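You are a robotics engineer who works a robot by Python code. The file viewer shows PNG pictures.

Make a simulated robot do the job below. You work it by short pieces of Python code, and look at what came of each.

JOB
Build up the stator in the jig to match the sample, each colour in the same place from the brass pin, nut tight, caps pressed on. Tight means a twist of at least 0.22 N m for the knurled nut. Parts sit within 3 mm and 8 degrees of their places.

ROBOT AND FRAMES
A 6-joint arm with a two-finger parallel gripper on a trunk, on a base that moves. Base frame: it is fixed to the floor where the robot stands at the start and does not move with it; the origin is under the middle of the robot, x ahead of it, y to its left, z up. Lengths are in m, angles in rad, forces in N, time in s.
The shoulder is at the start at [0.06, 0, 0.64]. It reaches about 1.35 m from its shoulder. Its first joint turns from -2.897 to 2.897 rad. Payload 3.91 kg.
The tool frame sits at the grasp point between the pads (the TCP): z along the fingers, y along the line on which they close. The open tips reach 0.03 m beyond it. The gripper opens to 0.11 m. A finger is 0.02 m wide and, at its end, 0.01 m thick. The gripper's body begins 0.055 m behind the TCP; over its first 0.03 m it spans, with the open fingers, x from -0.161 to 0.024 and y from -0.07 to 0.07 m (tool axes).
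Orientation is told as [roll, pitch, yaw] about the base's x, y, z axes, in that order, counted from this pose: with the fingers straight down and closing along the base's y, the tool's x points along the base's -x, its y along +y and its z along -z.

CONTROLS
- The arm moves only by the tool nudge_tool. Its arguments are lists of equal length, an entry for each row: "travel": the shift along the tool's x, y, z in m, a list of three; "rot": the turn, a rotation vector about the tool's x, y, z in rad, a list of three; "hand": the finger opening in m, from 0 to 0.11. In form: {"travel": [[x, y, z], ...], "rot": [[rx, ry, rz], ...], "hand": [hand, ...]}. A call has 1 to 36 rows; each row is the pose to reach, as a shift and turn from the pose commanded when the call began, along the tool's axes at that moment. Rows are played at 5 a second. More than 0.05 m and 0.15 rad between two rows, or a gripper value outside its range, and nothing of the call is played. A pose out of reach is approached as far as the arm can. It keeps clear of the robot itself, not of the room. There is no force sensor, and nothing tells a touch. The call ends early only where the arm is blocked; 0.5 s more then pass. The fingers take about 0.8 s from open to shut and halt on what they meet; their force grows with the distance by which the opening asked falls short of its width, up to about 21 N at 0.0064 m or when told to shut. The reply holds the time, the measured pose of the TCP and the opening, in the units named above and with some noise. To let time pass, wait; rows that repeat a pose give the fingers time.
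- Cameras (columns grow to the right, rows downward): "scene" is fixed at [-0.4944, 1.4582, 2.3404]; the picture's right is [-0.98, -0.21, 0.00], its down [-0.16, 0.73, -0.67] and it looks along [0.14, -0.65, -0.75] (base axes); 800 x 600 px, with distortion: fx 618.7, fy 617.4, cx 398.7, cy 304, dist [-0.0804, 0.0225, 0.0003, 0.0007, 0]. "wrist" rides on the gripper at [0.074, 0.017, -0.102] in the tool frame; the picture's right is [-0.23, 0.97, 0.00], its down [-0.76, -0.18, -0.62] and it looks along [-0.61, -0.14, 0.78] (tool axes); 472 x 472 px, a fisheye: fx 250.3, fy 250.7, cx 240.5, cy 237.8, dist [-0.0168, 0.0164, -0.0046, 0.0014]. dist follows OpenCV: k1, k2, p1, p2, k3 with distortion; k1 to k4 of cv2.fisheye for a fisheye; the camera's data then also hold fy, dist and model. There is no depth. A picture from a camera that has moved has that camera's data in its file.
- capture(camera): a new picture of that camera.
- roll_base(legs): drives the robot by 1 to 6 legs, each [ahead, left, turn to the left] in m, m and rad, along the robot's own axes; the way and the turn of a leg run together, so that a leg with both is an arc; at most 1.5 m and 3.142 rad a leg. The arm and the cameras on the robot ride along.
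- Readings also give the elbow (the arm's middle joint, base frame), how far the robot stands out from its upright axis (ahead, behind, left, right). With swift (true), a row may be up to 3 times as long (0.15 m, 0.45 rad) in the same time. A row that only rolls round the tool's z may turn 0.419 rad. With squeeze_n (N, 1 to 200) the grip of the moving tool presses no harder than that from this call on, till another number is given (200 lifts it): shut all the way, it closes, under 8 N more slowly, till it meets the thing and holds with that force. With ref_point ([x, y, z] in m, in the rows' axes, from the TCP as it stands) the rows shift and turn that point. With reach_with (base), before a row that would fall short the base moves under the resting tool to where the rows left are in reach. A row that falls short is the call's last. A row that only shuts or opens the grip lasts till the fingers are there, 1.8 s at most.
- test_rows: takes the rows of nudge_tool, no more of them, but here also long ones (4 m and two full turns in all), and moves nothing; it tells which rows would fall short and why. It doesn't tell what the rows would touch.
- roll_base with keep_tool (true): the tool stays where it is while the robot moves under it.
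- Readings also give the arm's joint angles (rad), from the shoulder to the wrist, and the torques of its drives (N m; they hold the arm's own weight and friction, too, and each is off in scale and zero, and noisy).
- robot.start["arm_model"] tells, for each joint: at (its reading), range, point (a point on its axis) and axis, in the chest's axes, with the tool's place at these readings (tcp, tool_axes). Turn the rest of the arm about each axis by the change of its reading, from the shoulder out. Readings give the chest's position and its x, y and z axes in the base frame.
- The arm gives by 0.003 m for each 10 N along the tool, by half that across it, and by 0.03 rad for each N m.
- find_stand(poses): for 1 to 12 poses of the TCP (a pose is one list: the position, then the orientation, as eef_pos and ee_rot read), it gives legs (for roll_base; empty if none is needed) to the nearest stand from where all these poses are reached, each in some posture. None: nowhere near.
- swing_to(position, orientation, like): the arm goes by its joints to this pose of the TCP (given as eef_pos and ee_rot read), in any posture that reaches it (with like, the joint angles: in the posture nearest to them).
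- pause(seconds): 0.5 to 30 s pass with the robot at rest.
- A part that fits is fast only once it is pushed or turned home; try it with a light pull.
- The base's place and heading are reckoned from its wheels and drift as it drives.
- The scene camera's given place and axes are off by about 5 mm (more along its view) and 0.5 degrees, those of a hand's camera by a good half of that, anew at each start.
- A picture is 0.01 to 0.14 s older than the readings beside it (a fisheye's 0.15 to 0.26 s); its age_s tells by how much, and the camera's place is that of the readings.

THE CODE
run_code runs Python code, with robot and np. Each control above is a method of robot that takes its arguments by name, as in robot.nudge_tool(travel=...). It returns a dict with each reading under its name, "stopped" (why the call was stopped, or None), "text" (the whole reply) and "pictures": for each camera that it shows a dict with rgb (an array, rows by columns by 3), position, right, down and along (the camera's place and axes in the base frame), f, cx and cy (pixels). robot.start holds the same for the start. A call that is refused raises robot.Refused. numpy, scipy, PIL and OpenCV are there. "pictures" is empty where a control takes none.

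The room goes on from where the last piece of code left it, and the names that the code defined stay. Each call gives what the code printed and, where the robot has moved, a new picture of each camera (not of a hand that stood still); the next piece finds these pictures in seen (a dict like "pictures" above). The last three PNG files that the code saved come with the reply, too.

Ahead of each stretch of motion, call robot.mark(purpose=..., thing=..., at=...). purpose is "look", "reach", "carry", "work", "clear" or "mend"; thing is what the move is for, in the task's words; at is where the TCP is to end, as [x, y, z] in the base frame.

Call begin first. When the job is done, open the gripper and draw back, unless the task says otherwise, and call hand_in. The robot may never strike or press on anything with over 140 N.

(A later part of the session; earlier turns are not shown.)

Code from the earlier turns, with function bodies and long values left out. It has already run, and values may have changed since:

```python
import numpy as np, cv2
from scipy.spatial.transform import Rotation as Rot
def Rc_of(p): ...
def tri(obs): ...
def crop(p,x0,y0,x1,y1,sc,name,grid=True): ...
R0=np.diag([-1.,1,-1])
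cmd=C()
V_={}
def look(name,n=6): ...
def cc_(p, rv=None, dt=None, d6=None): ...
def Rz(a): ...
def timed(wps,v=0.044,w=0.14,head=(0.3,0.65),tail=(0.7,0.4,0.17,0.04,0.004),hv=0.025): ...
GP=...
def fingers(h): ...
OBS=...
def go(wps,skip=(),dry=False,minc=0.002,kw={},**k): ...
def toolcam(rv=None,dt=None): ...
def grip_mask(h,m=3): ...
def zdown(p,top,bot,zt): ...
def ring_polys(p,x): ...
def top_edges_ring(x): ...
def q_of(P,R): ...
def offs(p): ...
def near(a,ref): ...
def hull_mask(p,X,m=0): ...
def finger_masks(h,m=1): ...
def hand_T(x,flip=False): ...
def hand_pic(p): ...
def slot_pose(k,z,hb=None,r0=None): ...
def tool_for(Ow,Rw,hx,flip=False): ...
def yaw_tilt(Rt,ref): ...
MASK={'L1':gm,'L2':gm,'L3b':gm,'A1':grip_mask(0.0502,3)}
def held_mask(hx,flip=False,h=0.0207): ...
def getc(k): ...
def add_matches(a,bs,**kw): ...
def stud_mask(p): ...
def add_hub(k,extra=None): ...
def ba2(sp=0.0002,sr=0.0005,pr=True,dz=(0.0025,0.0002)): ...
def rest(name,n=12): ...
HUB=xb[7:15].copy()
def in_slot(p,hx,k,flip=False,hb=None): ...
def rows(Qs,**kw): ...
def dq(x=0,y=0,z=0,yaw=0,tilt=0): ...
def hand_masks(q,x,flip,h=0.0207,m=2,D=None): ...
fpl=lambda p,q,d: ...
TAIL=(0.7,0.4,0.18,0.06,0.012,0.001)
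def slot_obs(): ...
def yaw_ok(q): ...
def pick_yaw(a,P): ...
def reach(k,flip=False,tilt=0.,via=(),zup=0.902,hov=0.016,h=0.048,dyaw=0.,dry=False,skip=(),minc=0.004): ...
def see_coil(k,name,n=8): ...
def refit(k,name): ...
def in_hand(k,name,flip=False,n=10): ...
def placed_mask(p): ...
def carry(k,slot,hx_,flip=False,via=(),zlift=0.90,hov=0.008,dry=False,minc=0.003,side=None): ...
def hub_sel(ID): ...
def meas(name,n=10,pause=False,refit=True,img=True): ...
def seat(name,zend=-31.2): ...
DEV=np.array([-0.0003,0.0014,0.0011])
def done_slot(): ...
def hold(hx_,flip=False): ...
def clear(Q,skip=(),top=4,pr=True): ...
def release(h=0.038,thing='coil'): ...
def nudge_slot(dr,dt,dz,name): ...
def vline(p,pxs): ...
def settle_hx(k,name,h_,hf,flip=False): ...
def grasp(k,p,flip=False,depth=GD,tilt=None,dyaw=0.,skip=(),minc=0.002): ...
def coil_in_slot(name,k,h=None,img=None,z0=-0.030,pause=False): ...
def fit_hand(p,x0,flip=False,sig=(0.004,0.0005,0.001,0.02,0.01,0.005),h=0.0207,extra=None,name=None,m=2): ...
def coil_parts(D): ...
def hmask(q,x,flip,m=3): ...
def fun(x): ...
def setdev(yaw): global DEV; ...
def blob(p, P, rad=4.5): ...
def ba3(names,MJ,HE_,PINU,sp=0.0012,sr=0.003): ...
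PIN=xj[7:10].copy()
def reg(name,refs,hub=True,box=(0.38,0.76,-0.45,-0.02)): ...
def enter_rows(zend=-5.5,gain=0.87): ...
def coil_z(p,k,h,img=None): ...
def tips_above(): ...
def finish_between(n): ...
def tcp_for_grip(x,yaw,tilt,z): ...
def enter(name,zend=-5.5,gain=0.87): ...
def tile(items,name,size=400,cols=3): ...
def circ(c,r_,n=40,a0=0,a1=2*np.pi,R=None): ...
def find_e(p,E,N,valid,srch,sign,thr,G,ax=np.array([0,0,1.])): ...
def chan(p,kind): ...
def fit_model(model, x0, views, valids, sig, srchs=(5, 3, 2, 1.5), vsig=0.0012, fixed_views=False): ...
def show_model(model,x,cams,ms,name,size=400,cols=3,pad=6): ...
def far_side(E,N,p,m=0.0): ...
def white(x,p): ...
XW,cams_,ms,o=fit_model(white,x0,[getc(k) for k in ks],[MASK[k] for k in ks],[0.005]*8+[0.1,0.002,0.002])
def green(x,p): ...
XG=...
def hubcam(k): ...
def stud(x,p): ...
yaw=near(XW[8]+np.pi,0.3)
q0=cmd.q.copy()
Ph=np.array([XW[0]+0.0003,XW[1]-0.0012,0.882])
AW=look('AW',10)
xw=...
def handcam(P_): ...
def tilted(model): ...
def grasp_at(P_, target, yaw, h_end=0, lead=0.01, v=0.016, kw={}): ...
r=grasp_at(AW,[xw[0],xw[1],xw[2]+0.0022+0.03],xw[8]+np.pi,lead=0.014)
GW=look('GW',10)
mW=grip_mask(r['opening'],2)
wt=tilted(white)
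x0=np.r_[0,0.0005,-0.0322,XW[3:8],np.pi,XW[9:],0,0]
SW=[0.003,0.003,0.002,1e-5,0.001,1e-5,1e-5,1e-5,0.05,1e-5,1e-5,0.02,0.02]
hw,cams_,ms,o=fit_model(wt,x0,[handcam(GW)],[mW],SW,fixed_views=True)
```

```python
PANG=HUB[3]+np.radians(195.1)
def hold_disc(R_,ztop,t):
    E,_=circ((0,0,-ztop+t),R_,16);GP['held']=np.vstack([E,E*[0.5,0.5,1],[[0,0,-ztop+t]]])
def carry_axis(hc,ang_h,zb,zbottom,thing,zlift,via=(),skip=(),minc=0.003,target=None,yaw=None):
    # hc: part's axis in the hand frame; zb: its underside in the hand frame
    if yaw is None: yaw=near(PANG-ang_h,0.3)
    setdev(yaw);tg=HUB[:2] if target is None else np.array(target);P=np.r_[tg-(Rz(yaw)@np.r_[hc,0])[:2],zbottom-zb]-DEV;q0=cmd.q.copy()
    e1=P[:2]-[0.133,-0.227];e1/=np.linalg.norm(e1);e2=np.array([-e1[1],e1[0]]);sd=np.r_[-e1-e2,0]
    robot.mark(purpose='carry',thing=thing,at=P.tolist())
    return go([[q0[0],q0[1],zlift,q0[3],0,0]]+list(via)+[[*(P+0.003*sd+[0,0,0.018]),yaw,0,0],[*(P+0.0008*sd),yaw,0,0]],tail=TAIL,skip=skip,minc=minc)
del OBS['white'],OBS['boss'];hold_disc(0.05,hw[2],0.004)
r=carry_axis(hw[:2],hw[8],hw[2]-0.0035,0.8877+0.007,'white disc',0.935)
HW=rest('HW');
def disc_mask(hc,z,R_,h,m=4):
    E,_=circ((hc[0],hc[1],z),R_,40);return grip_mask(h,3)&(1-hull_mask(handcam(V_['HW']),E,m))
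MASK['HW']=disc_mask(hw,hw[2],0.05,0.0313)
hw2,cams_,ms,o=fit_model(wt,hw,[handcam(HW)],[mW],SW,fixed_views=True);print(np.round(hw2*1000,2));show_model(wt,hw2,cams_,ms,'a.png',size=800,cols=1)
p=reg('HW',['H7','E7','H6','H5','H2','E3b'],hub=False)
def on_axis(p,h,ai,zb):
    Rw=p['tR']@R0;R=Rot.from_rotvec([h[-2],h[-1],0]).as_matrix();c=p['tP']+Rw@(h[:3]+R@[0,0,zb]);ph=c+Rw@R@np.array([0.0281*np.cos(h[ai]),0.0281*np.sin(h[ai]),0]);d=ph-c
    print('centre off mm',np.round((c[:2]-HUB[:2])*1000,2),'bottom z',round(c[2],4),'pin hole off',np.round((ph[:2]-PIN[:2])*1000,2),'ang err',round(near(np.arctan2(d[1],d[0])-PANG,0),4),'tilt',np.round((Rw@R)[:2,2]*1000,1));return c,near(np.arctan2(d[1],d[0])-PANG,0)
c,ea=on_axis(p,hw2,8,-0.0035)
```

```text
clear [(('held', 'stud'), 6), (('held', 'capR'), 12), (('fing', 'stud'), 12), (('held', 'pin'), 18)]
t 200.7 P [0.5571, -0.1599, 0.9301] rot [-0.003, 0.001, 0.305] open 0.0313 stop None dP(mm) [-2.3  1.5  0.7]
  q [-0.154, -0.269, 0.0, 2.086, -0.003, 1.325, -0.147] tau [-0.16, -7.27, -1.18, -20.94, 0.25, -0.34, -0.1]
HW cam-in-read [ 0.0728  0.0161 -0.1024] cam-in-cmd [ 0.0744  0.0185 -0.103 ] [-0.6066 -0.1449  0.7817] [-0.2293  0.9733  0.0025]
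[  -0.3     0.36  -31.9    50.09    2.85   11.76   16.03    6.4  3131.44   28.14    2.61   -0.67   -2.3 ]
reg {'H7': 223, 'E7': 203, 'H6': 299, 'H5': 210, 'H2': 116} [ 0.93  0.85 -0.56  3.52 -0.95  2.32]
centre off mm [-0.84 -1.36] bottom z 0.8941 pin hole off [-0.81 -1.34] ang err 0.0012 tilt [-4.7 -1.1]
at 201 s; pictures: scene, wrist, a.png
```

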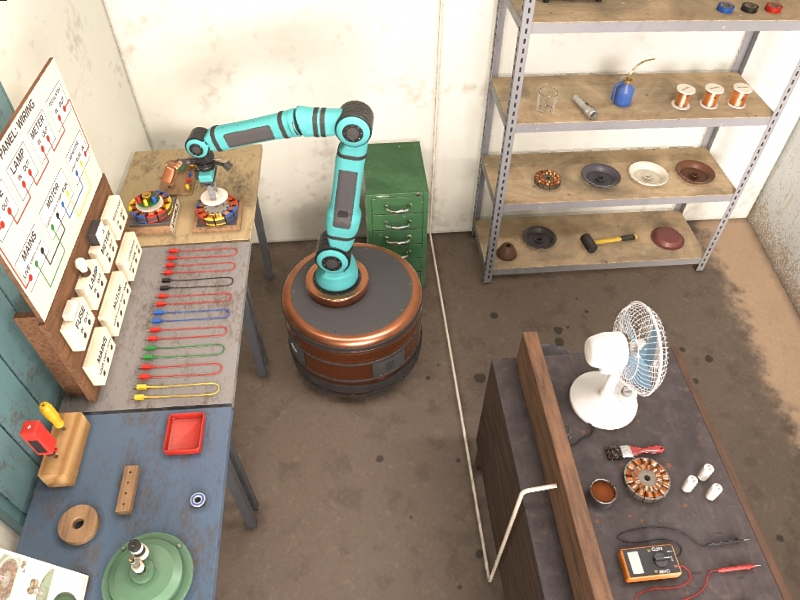

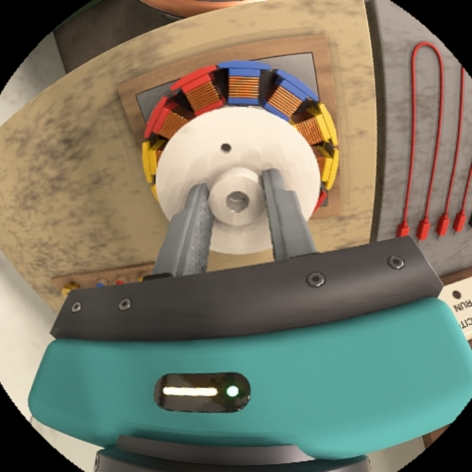

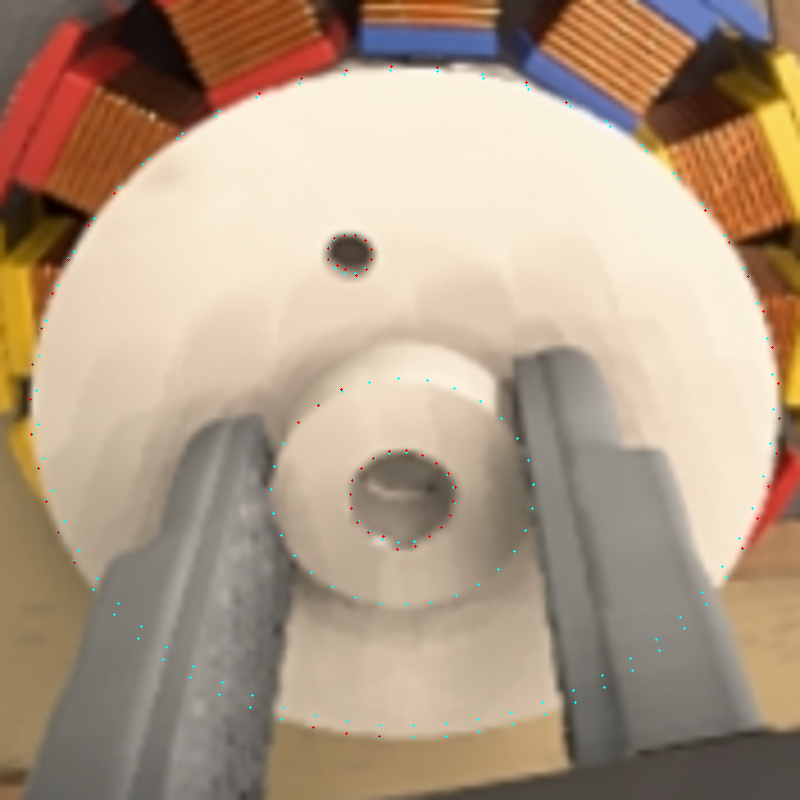

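```python
import inspect
print(TAIL, OBS)
from PIL import Image
Image.fromarray(np.clip(V_['HW']['rgb'],0,255).astype(np.uint8)).resize((944,944),Image.BICUBIC).save('a.png')
```

```text
(0.7, 0.4, 0.18, 0.06, 0.012, 0.001) {'sample ring': (np.float64(0.7907730836427896), np.float64(-0.08549053898588535), 0.078, 0.889), 'sample top': (np.float64(0.7907730836427896), np.float64(-0.08549053898588535), 0.02, 0.929), 'sign1': (0.7, -0.165, 0.02, 0.85), 'sign2': (0.7, -0.11, 0.035, 0.85), 'stud': (np.float64(0.5607141328223798), np.float64(-0.15833209231828838), 0.006, 0.888), 'pin': (np.float64(0.5337870309654418), np.float64(-0.16649985616899973), 0.0025, 0.876), 'hub': (np.float64(0.5607141328223798), np.float64(-0.15833209231828838), 0.047, 0.851), 'nut': (0.79, -0.42, 0.02, 0.832), 'capY': (0.7475, -0.274, 0.008, 0.832), 'capR': (0.759, -0.313, 0.008, 0.832), 'capB': (0.77, -0.351, 0.008, 0.832), 'slot9': (np.float64(0.5625012419355573), np.float64(-0.2193059083462983), 0.019, 0.851), 'slot11': (np.float64(0.6144125610249039), np.float64(-0.18727131844094697), 0.019, 0.851), 'sample disc': (np.float64(0.7907730836427896), np.float64(-0.08549053898588535), 0.051, 0.894), 'sample board': (np.float64(0.7907730836427896), np.float64(-0.08549053898588535), 0.044, 0.905), 'sample conn': (np.float64(0.8237730836427897), np.float64(-0.08549053898588535), 0.014, 0.918), 'sample conn2': (np.float64(0.7707730836427896), np.float64(-0.10749053898588534), 0.014, 0.916), 'sample pin': (np.float64(0.7987730836427896), np.float64(-0.11349053898588535), 0.003, 0.915), 'sc1': (np.float64(0.7637730836427896), np.float64(-0.07249053898588535), 0.008, 0.929), 'sc2': (np.float64(0.7827730836427896), np.float64(-0.05649053898588535), 0.008, 0.929), 'sc3': (np.float64(0.8077730836427897), np.float64(-0.06049053898588535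), 0.008, 0.929), 'slot3': (np.float64(0.5589270237092023), np.float64(-0.09735827629027846), 0.019, 0.851), 'slot5': (np.float64(0.5070157046198557), np.float64(-0.12939286619562979), 0.019, 0.851), 'slot1': (np.float64(0.6126254519117265), np.float64(-0.12629750241293705), 0.019, 0.851), 'slot7': (np.float64(0.5088028137330332), np.float64(-0.19036668222363967), 0.019, 0.851), 'slot6': (np.float64(0.4997403167943699), np.float64(-0.16011920143146582), 0.019, 0.851), 'slot8': (np.float64(0.5317749066997212), np.float64(-0.21203052052081245), 0.019, 0.851), 'slot10': (np.float64(0.5927487227277312), np.float64(-0.21024341140763497), 0.019, 0.851), 'slot0': (np.float64(0.6216879488503897), np.float64(-0.1565449832051109), 0.019, 0.851), 'slot4': (np.float64(0.5286795429170285), np.float64(-0.10642077322894175), 0.019, 0.851), 'slot2': (np.float64(0.5896533589450383), np.float64(-0.10463366411576427), 0.019, 0.851), 'green': (np.float64(0.8582306666643676), np.float64(-0.3997957072026296), 0.043, 0.832)}
at 201 s; pictures: a.png
```

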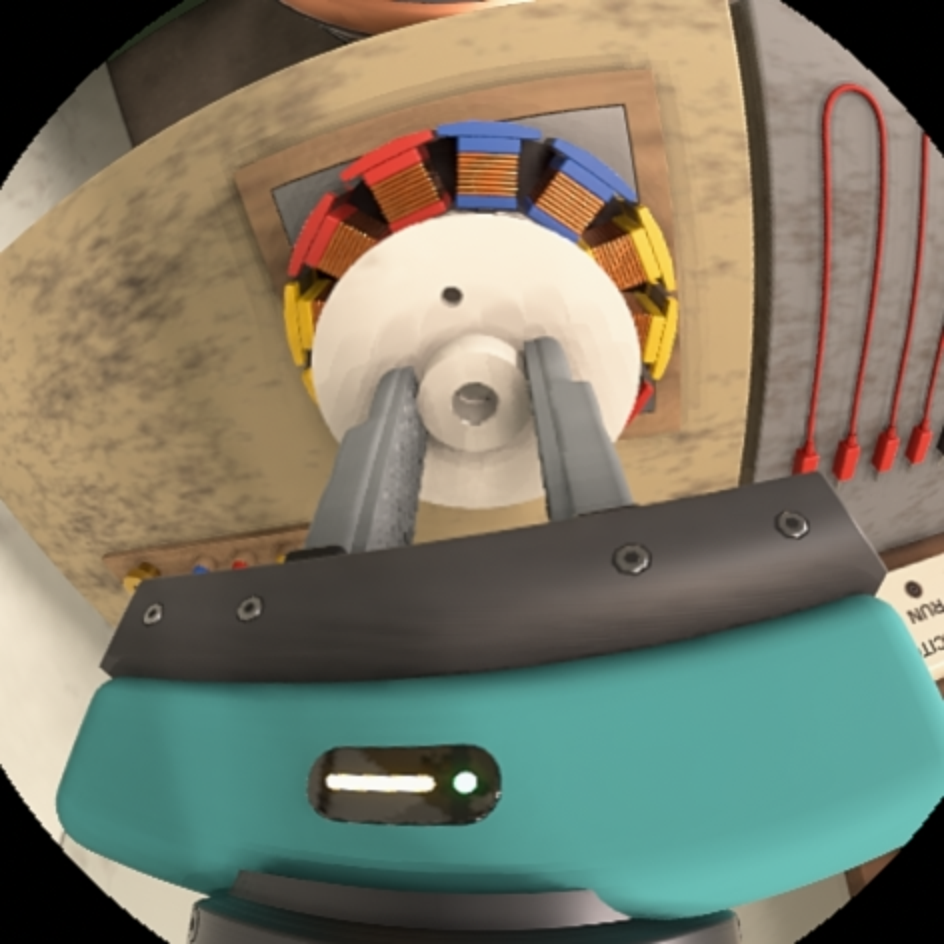

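```python
q0=cmd.q.copy()
cx,cy=0.0008,0.0013
robot.mark(purpose='carry',thing='white disc',at=(q0[:3]+[cx,cy,-0.0433]).tolist())
r=rows([q0+dq(cx*0.7,cy*0.7,-0.001),q0+dq(cx,cy,-0.003),q0+dq(cx,cy,-0.006),q0+dq(cx,cy,-0.010),q0+dq(cx,cy,-0.0135),q0+dq(cx,cy,-0.015),q0+dq(cx,cy,-0.0152)])
p=look('IW',10)
print(offs(p), offs(V_['HW']))
Image.fromarray(p['rgb']).resize((944,944),Image.BICUBIC).save('a.png')
```

```text
t 202.9 P [0.559, -0.1577, 0.9141] rot [-0.003, 0.001, 0.305] open 0.0313 stop None dP(mm) [-1.2  2.4 -0.1]
  q [-0.157, -0.262, 0.0, 2.108, -0.003, 1.295, -0.143] tau [1.05, -7.68, -2.24, -20.75, 0.21, -0.36, -0.19]
IW cam-in-read [ 0.0743  0.0163 -0.1049] cam-in-cmd [ 0.0747  0.0193 -0.1048] [-0.606  -0.144   0.7823] [-0.2276  0.9737  0.0029]
(array([-0.0008,  0.0013,  0.0024]), array([-0.003 , -0.0004, -0.0014])) (array([-0.0002,  0.0006,  0.0006]), array([-0.0024, -0.0014, -0.0031]))
at 203 s; pictures: scene, wrist, a.png
```

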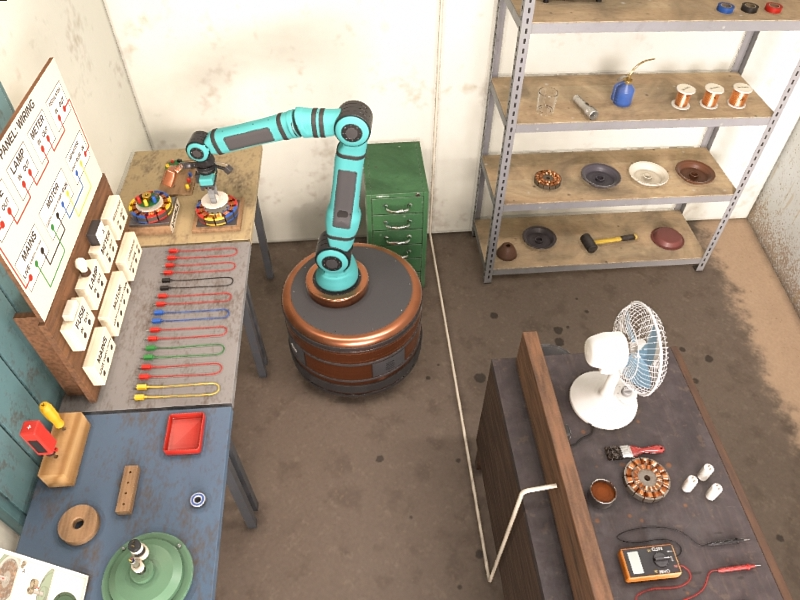

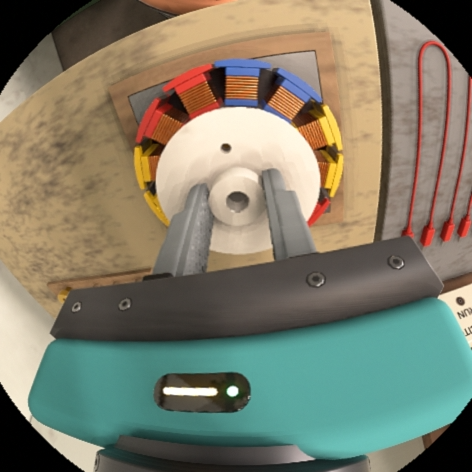

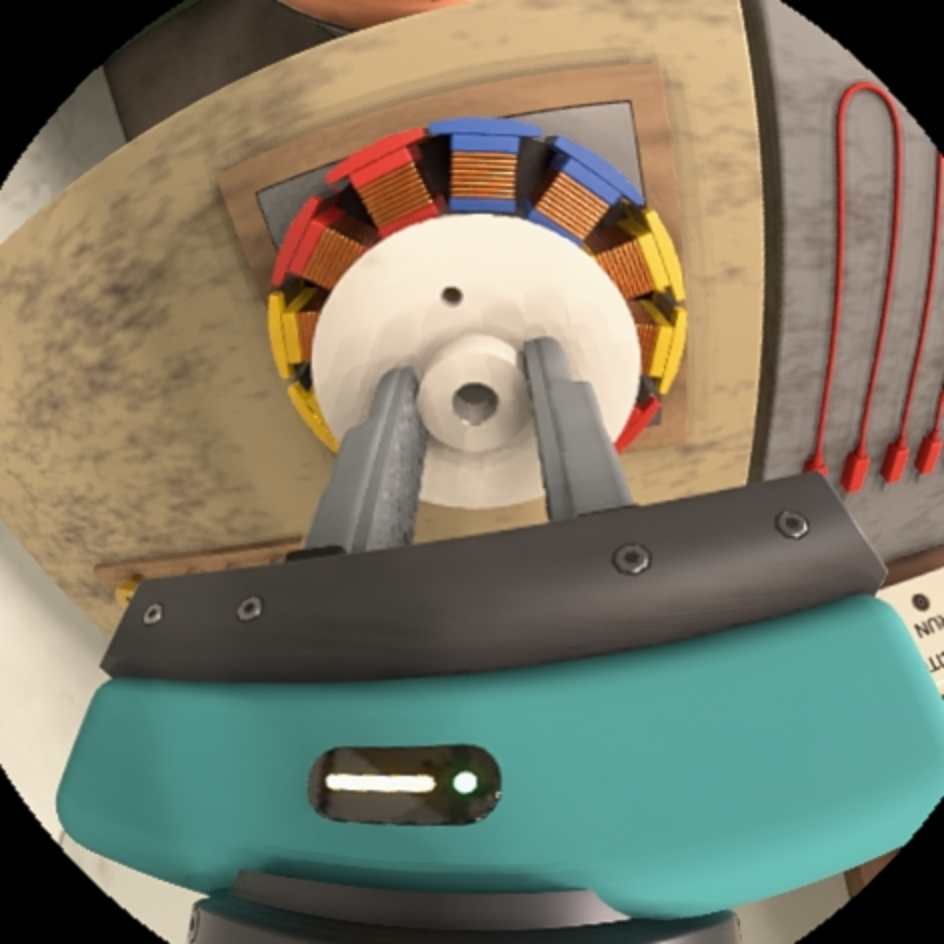

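```python
p=look('IW',12)
MASK['IW']=MASK['HW']
c=reg('IW',['HW','H7','E7','H6','H5','H2'],hub=False)
on_axis(c,hw2,8,-hw2[4])
crop(p,205,130,265,225,10,'a.png')
d=np.abs(p['f32']-V_['HW']['f32']).mean(2); print(d[130:240,180:300].mean())
```

```text
IW cam-in-read [ 0.0743  0.0163 -0.1049] cam-in-cmd [ 0.0747  0.0193 -0.1048] [-0.606  -0.144   0.7823] [-0.2276  0.9737  0.0029]
reg {'HW': 533, 'H7': 222, 'E7': 202, 'H6': 301, 'H5': 214, 'H2': 113} [ 1.39  0.29 -0.58  3.4  -1.79  0.56]
centre off mm [-0.2   0.13] bottom z 0.8813 pin hole off [-0.17  0.15] ang err 0.0012 tilt [-4.6 -0.4]
2.4631104
at 203 s; pictures: a.png
```

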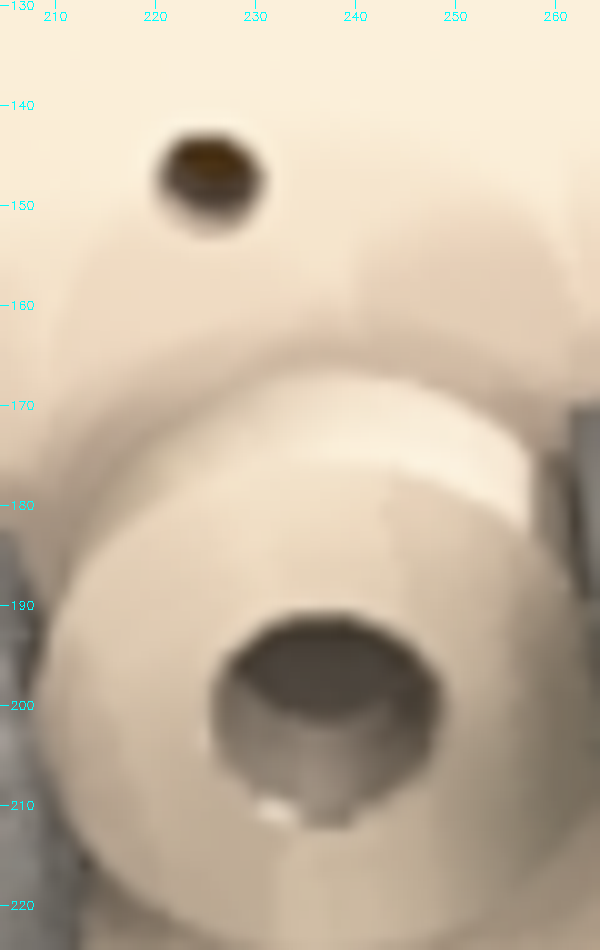

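```python
q0=cmd.q.copy()
robot.mark(purpose='carry',thing='white disc',at=(q0[:3]+[0,0,-0.031]).tolist())
r=rows([q0+dq(0.0001,0,-z) for z in (0.003,0.007,0.012,0.018,0.024,0.028,0.030,0.031)])
p=look('JW',12)
MASK['JW']=MASK['HW']
c=reg('JW',['HW','IW','H7','E7','H6','H5','H2'],hub=False)
on_axis(c,hw2,8,-hw2[4])
d=np.abs(p['f32']-V_['HW']['f32']).mean(2); print(d[130:240,180:300].mean())
Image.fromarray(p['rgb']).resize((944,944),Image.BICUBIC).save('a.png')
```

```text
t 204.7 P [0.5596, -0.158, 0.8855] rot [-0.001, -0.001, 0.305] open 0.0313 stop None dP(mm) [-0.7  2.1  2.3]
  q [-0.154, -0.25, 0.0, 2.15, -0.002, 1.239, -0.145] tau [-0.41, -4.11, -1.86, -16.3, -0.35, -0.31, -0.13]
JW cam-in-read [ 0.0744  0.0152 -0.1026] cam-in-cmd [ 0.0745  0.0175 -0.1048] [-0.6057 -0.1446  0.7824] [-0.2295  0.9733  0.0021]
reg {'HW': 421, 'IW': 421, 'H7': 187, 'E7': 171, 'H6': 259, 'H5': 161, 'H2': 94} [ 1.11  1.87  1.02  4.46 -1.39  2.67]
centre off mm [0.29 0.  ] bottom z 0.8519 pin hole off [0.32 0.02] ang err 0.0014 tilt [-3.9 -2.3]
10.912427
at 205 s; pictures: scene, wrist, a.png
```

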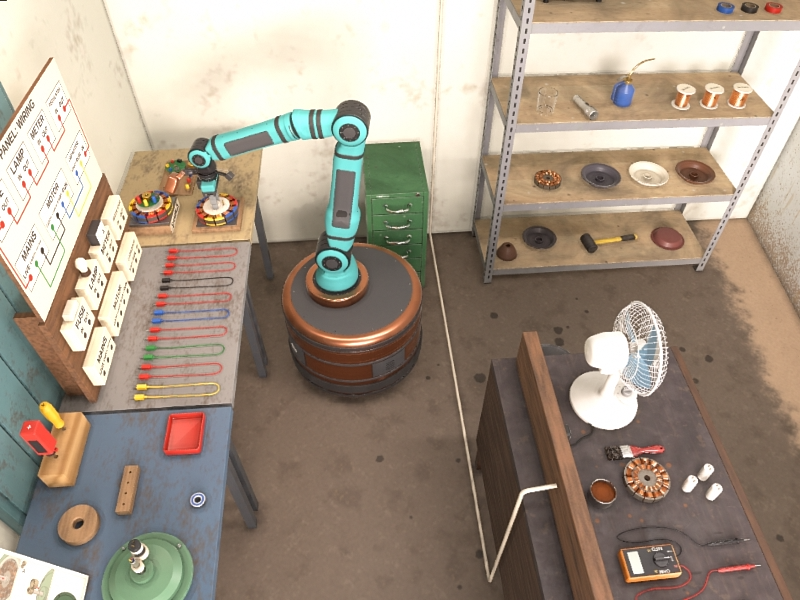

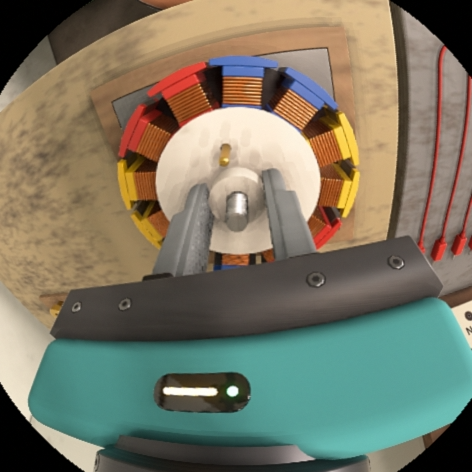

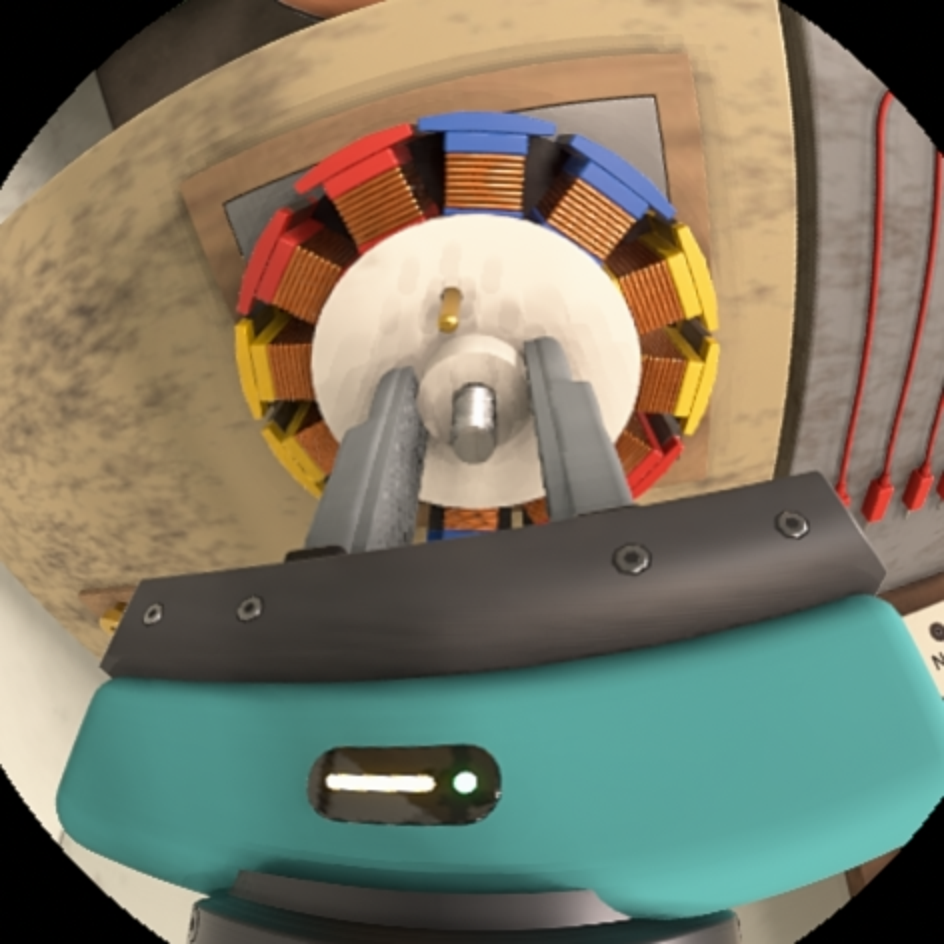

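```python
print([k for k in V_.keys()])
tile([(k,(0.82,-0.38,0.82),0.10) for k in ('AW','GW','A1','A12')],'a.png',size=600,cols=2)
for k in ('AW','GW'): print(k,V_[k]['cP'])
```

```text
['L1', 'L2', 'L3', 'L3b', 'A1', 'G1', 'H1', 'H1b', 'I1', 'I2', 'I3', 'I4', 'A2', 'G2', 'H2', 'E2', 'S2', 'A3', 'G3', 'H3', 'E3', 'E3b', 'S3', 'A4', 'G4', 'H4', 'E4', 'S4', 'A5', 'G5', 'H5', 'E5', 'S5', 'Z5', 'A6', 'G6', 'H6', 'E6', 'Z6', 'A7', 'G7', 'H7', 'E7', 'Z7', 'A8', 'G8', 'H8', 'E8', 'Z8', 'A9', 'G9', 'H9', 'E9', 'E9b', 'Z9', 'A10', 'G10', 'H10', 'E10', 'Z10', 'A11', 'G11', 'H11', 'E11', 'Z11', 'A12', 'G12', 'H12', 'E12', 'Z12', 'AW', 'GW', 'HW', 'IW', 'JW']
AW [ 0.8245 -0.2902  0.882 ]
GW [ 0.8251 -0.2916  0.8538]
at 205 s; pictures: a.png
```

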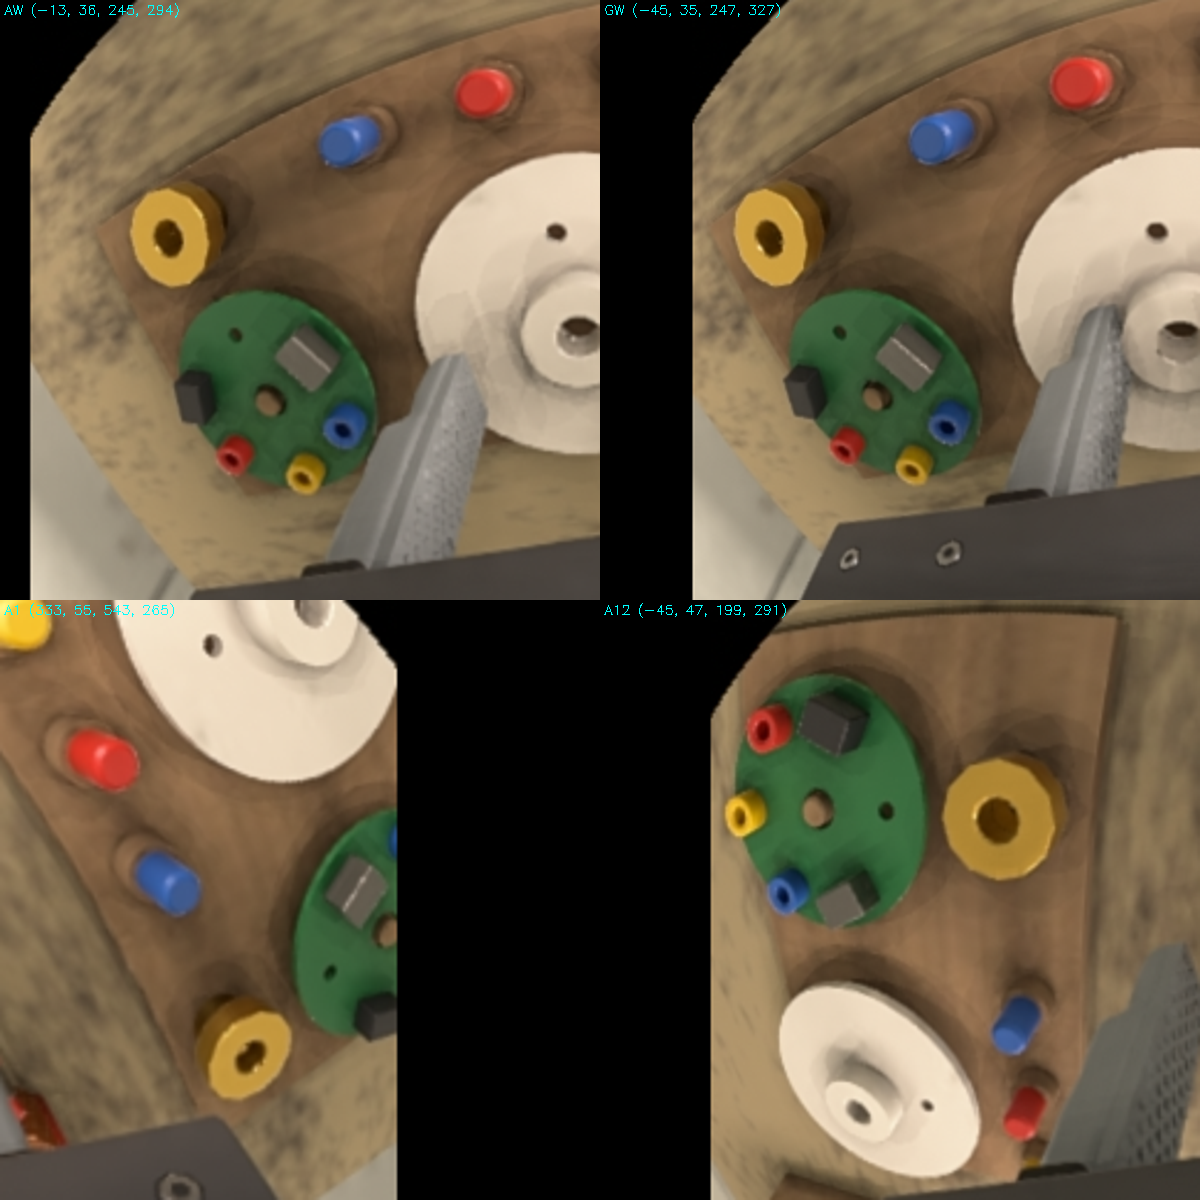

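```python
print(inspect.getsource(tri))
crop(V_['AW'],15,120,55,160,12,'a.png');crop(V_['A12'],145,35,185,75,12,'b.png')
print(tri([getc('AW'),getc('A12')],[(28.7,135.8),(165.7,53.9)]))
```

```text
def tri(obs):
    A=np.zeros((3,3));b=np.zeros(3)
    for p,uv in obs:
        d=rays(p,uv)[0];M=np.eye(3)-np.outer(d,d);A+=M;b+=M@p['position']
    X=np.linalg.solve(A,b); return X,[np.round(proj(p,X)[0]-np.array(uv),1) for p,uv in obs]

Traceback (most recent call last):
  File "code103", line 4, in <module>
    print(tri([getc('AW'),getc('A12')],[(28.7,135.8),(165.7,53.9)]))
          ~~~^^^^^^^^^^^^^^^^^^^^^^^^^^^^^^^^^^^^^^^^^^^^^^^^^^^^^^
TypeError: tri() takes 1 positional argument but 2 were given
at 205 s; pictures: a.png, b.png
```

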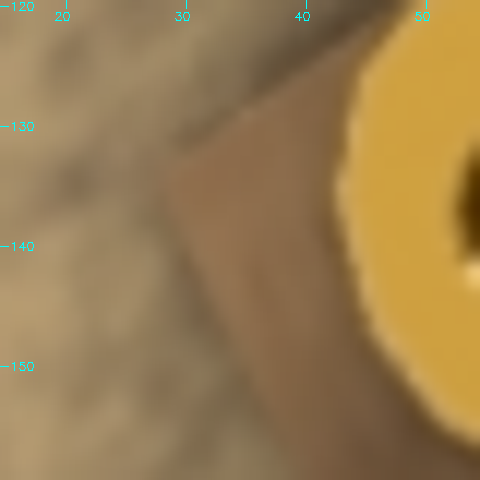

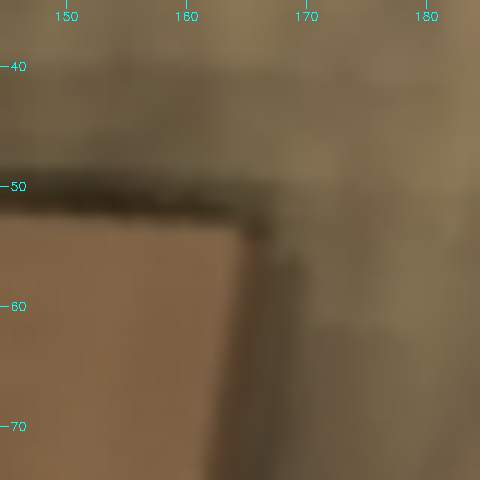

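```python
print(tri([(getc('AW'),(27.8,134.0)),(getc('A12'),(164.8,53.6))]))
print(XW if 'XW' in globals() else None)
print(SG if 'SG' in globals() else None, SW)
```

```text
(array([ 0.7881, -0.4802,  0.8058]), [array([-0. ,  0.3]), array([0.4, 0.2])])
[ 0.8242 -0.289   0.8226  0.0501  0.001   0.0118  0.016   0.0064  3.4358  0.0281  0.0026]
None [0.003, 0.003, 0.002, 1e-05, 0.001, 1e-05, 1e-05, 1e-05, 0.05, 1e-05, 1e-05, 0.02, 0.02]
at 205 s; pictures: none, as the robot has not moved
```

```python
OBS['white']=(HUB[0],HUB[1],0.0505,0.855); OBS['boss']=(HUB[0],HUB[1],0.0165,0.867)
OBS['wpeg']=(0.8242,-0.289,0.02,0.828)
r=release(0.042,'white disc')
yw=0.293;setdev(yw)
Pg=np.array([XG[0],XG[1],0.868])-DEV
q0=cmd.q.copy()
W=[[q0[0],q0[1],0.945,q0[3],0,0.05],[Pg[0]-0.02,Pg[1]+0.015,0.915,yw,0,0.100],[*Pg,yw,0,0.100]]
robot.mark(purpose='reach',thing='green board',at=[XG[0],XG[1],0.8435])
T=go(W,dry=True,tail=TAIL,skip=('white','boss','stud','pin'))
r=go(W,tail=TAIL,skip=('white','boss','stud','pin'))
p=rest('AG')
Image.fromarray(p['rgb']).resize((944,944),Image.BICUBIC).save('a.png')
```

```text
t 205.2 P [0.5594, -0.1584, 0.8855] rot [0.0, 0.001, 0.303] open 0.0418 stop None dP(mm) [-0.9  1.7  2.3]
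  q [-0.154, -0.25, 0.0, 2.15, 0.0, 1.239, -0.147] tau [-1.12, -4.21, -1.78, -15.06, 0.48, -0.53, -0.19]
clear [(('fing', 'hub'), 2), (('fing', 'slot9'), 8), (('fing', 'green'), 8), (('fing', 'slot10'), 9)]
17 rows
clear [(('fing', 'hub'), 2), (('fing', 'slot9'), 8), (('fing', 'green'), 8), (('fing', 'slot10'), 9)]
t 209.5 P [0.8558, -0.3988, 0.8672] rot [-0.001, 0.004, 0.294] open 0.0997 stop None dP(mm) [-1.4  2.9 -0.2]
  q [0.237, 0.276, 0.0, 1.606, -0.003, 1.262, -0.527] tau [-0.16, -38.56, -1.78, -20.23, 0.31, -0.34, 0.0]
AG cam-in-read [ 0.0741  0.0158 -0.1019] cam-in-cmd [ 0.0742  0.0191 -0.1019] [-0.6033 -0.1416  0.7849] [-0.2254  0.9743  0.0025]
at 210 s; pictures: scene, wrist, a.png
```

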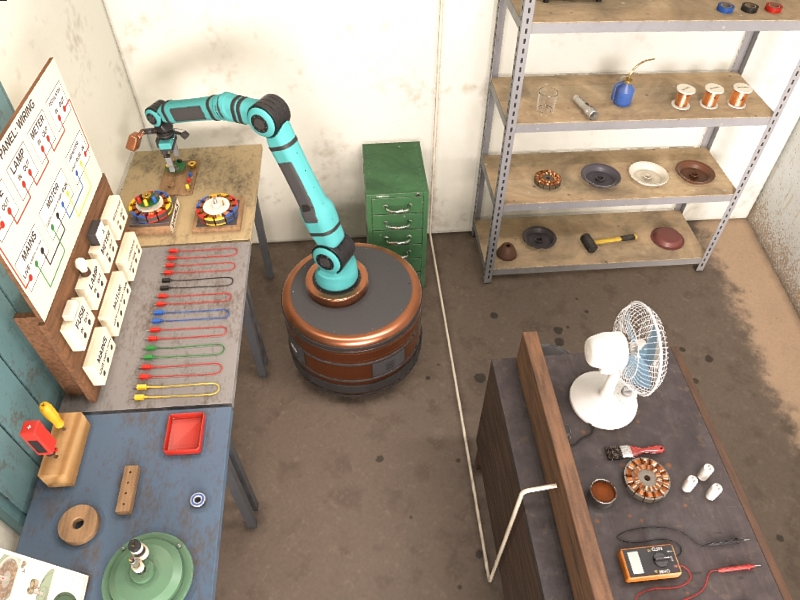

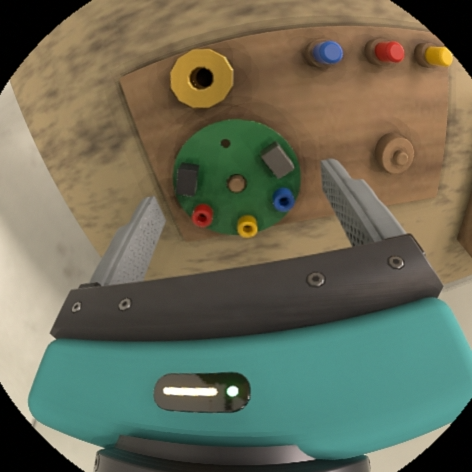

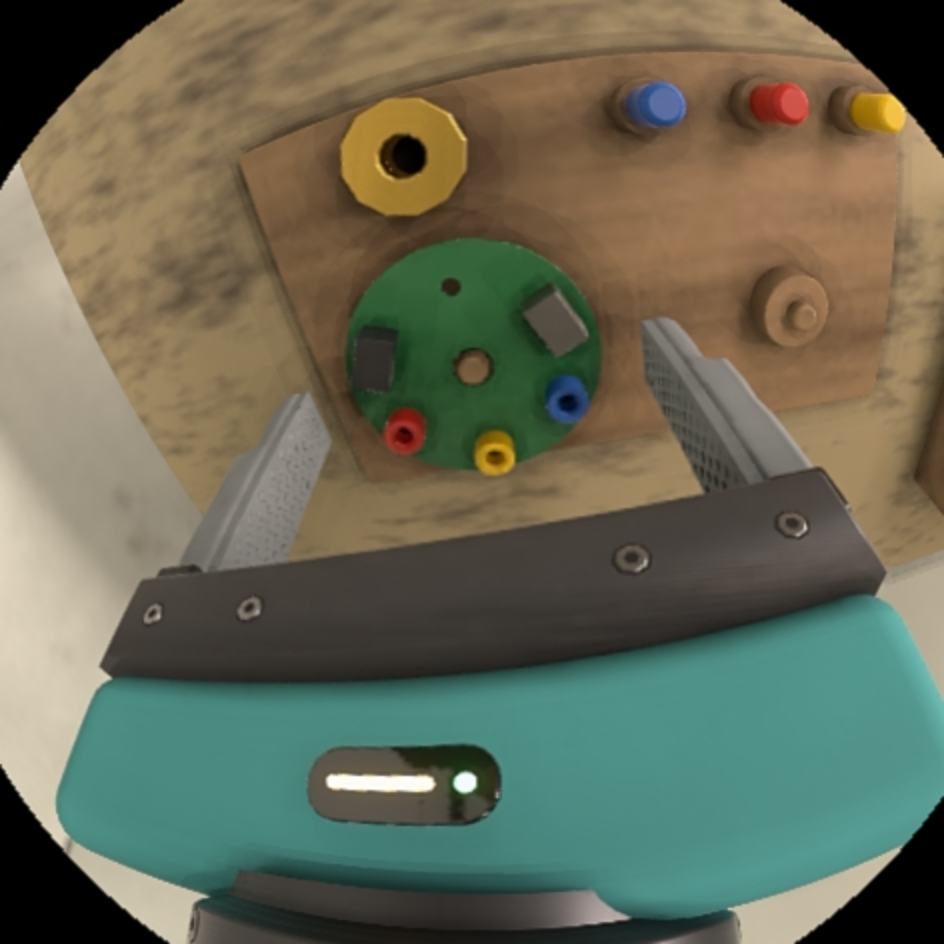

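```python
p=V_['AG'];MASK['AG']=grip_mask(0.0997)
SG=[0.003,0.003,0.002,1e-5,1e-5,1e-5,0.05,1e-5,1e-5,1e-5,1e-5,1e-5,1e-5,1e-5]
xg,cams,ms,o=fit_model(green,XG.copy(),[cc_(p)],[MASK['AG']],SG,fixed_views=True)
print(xg,o.cost)
SG2=[0.003,0.003,0.002,1e-5,0.001,0.001,0.05,0.001,0.001,0.001,0.002,0.001,0.001,0.02]
vs=['AG','AW','GW','A12','A1']
vm=[MASK['AG']]+[grip_mask(V_[k]['rd']['opening']) for k in vs[1:]]
xg2,cams2,ms2,o2=fit_model(green,xg.copy(),[cc_(V_[k]) for k in vs],vm,[0.003,0.003,0.002,0.001]+SG2[4:],srchs=(3,2,1.5))
print(xg2,o2.cost,o2.x[14:].reshape(-1,3)*1000)
show_model(green,xg2,cams2,ms2,'a.png',size=450)
print(offs(p))
```

```text
[ 0.8575 -0.4009  0.8208  0.0419  0.0025  0.0065  3.4371  0.028   0.0028  0.032   0.0075  0.007   0.0033  1.0492] 30.950460805017133
[ 0.8575 -0.4006  0.8214  0.0416  0.0027  0.0064  3.435   0.0278  0.0028  0.0317  0.0074  0.007   0.0031  1.0499] 149.1648276814479 [[ 0.5542  0.3492 -0.4795]
 [-0.1772  0.4162  0.8252]
 [ 0.5578  0.3274 -0.2488]
 [-0.1148 -0.318   0.0798]
 [-0.9046 -1.0541 -0.3005]]
(array([-0.0007,  0.0015, -0.0008]), array([-0.0029,  0.0038,  0.0009]))
at 210 s; pictures: a.png
```

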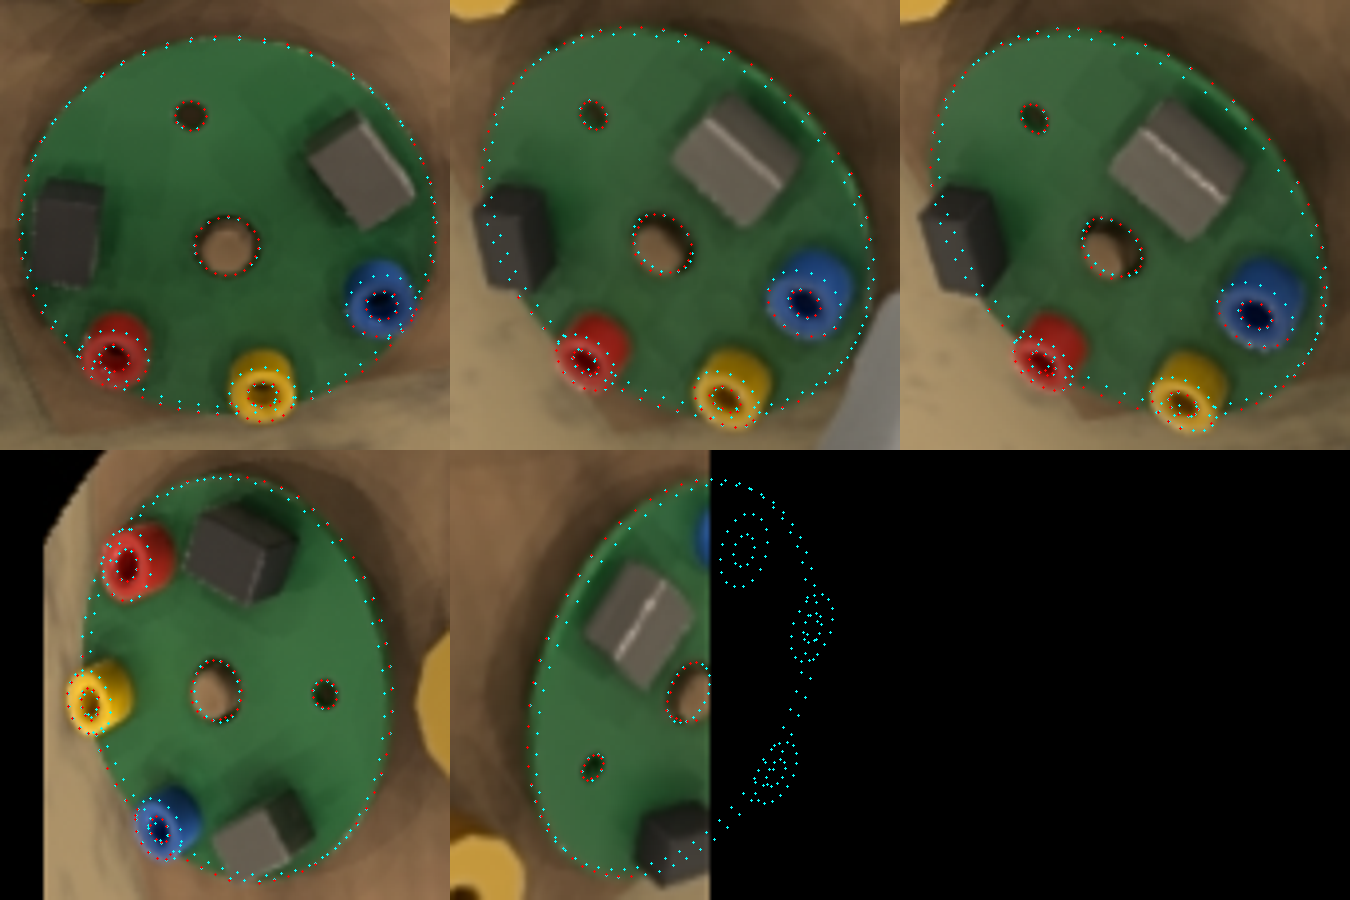

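```python
tg=[xg[0],xg[1],xg[2]+0.022]
robot.mark(purpose='reach',thing='green board',at=tg)
r=grasp_at(V_['AG'],tg,xg[6]-np.pi,h_end=0)
p=rest('GG')
Image.fromarray(p['rgb']).resize((944,944),Image.BICUBIC).save('a.png')
MASK['GG']=grip_mask(r['opening'])
hg0=np.r_[0,0,-0.022,xg[3:6],np.pi,xg[7:],0,0]
gt=tilted(green);SGT=[0.003,0.003,0.002]+SG[3:]+[0.02,0.02]
hg,cams,ms,o=fit_model(gt,hg0,[handcam(p)],[MASK['GG']],SGT,fixed_views=True)
print(hg,o.cost)
show_model(gt,hg,cams,ms,'b.png',size=700,cols=1)
```

```text
t 212.2 P [0.8579, -0.4023, 0.8434] rot [0.001, 0.003, 0.294] open 0.0828 stop None dP(mm) [-0.5  0.6 -0.2]
  q [0.241, 0.286, 0.0, 1.632, 0.0, 1.222, -0.531] tau [0.47, -38.43, -2.09, -21.03, 0.25, -0.24, -0.06]
GG cam-in-read [ 0.0747  0.018  -0.1025] cam-in-cmd [ 0.0747  0.0187 -0.1026] [-0.6054 -0.141   0.7833] [-0.227   0.9739 -0.0002]
[-0.0003  0.0004 -0.0225  0.0419  0.0025  0.0065  3.141   0.028   0.0028  0.032   0.0075  0.007   0.0033  1.0492 -0.0014  0.0012] 42.06566243918223
at 213 s; pictures: scene, wrist, a.png, b.png
```

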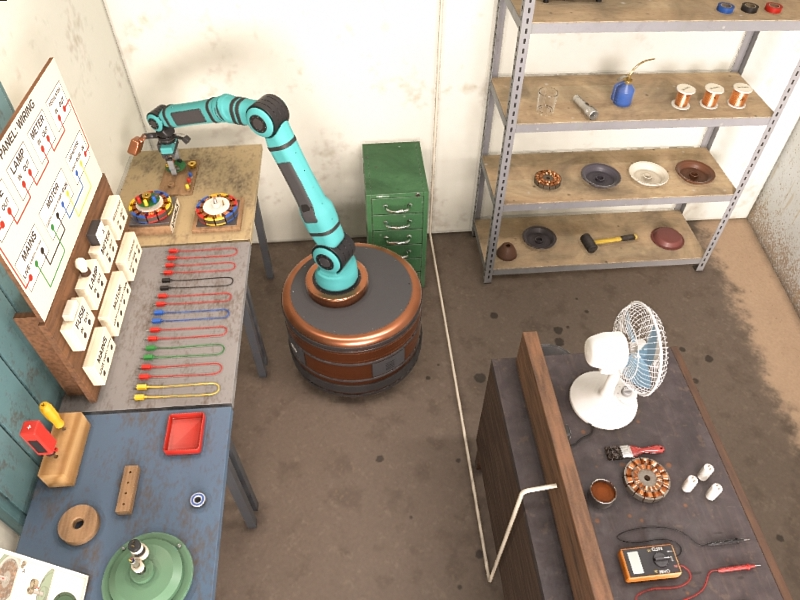

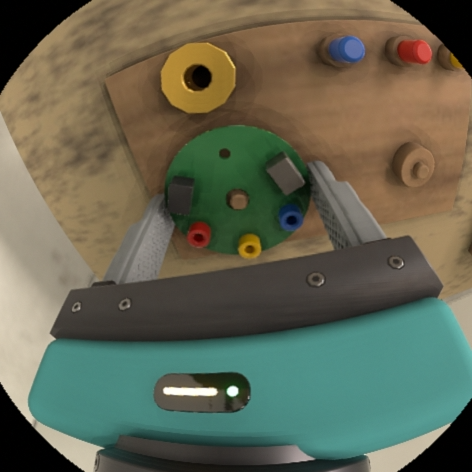

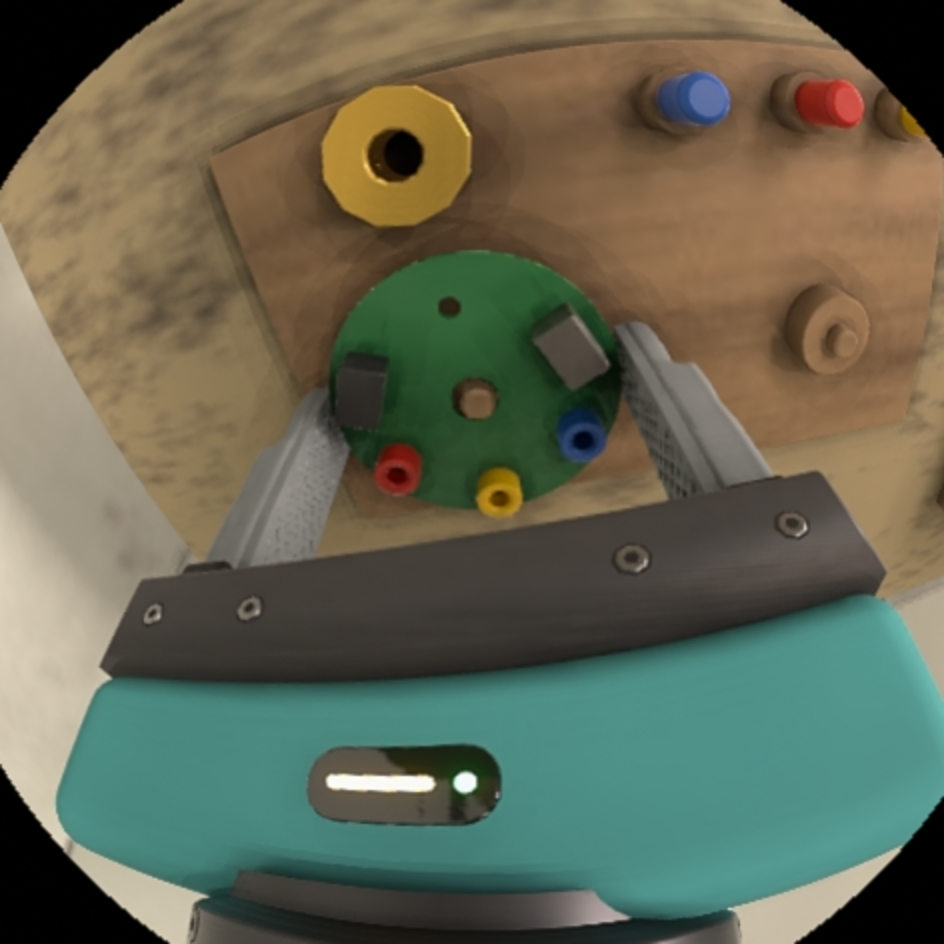

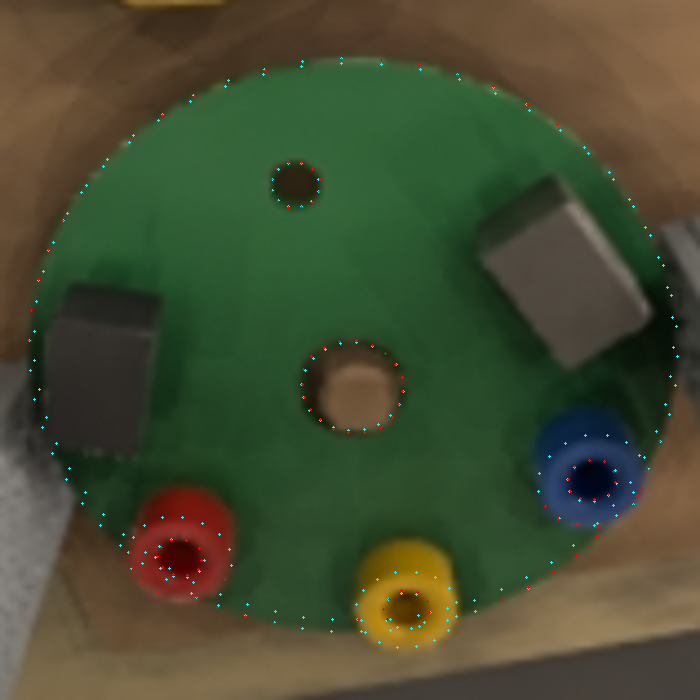

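```python
OBS.pop('green',None);OBS['gpeg']=(XG[0],XG[1],0.015,0.826)
hold_disc(0.042,hg[2],0.003)
_fing=fingers
HOPEN=[0.083]
def fingers(h): return _fing(HOPEN[0] if h==0.0205 else h)
r=carry_axis(hg[:2],hg[6],hg[2]-0.003,0.893,'green board',0.905,via=[[0.62,-0.215,0.95,0.294,0,0]],skip=('gpeg',),target=HUB[:2]+[0.0008,0.0013])
p=rest('HG')
hg2,cams,ms,o=fit_model(gt,hg.copy(),[handcam(p)],[MASK['GG']],SGT,fixed_views=True,srchs=(2,1.5))
print(hg2,o.cost)
MASK['HG']=disc_mask(hg2[:2],hg2[2],0.044,0.083,6)
c=reg('HG',['HW','IW','H7','E7','H6','H5','H2'],hub=False)
on_axis(c,hg2,6,-0.003)
Image.fromarray(p['rgb']).resize((944,944),Image.BICUBIC).save('a.png')
show_model(gt,hg2,cams,ms,'b.png',size=700,cols=1)
```

```text
clear [(('held', 'stud'), 5), (('held', 'nut'), 9), (('fing', 'table'), 14), (('held', 'pin'), 18)]
t 216.9 P [0.5583, -0.1582, 0.9178] rot [-0.001, 0.003, 0.294] open 0.0828 stop None dP(mm) [-1.9  1.9 -0.1]
  q [-0.155, -0.262, 0.0, 2.101, 0.0, 1.304, -0.134] tau [0.47, -7.39, -2.68, -20.48, 0.33, -0.36, -0.33]
HG cam-in-read [ 0.0728  0.0177 -0.1031] cam-in-cmd [ 0.0738  0.0201 -0.103 ] [-0.6054 -0.1389  0.7837] [-0.2263  0.9741 -0.0021]
[-0.0002  0.0003 -0.0228  0.0419  0.0025  0.0065  3.1442  0.028   0.0028  0.032   0.0075  0.007   0.0033  1.0492 -0.0004  0.0031] 55.95760357772832
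reg {'HW': 484, 'IW': 478, 'H7': 223, 'E7': 204, 'H6': 294, 'H5': 167, 'H2': 113} [ 0.95 -0.95 -0.51  1.15 -1.35  1.1 ]
centre off mm [-0.2   0.56] bottom z 0.892 pin hole off [-0.14  0.5 ] ang err 0.0044 tilt [ 3.6 -1.8]
at 217 s; pictures: scene, wrist, a.png, b.png
```

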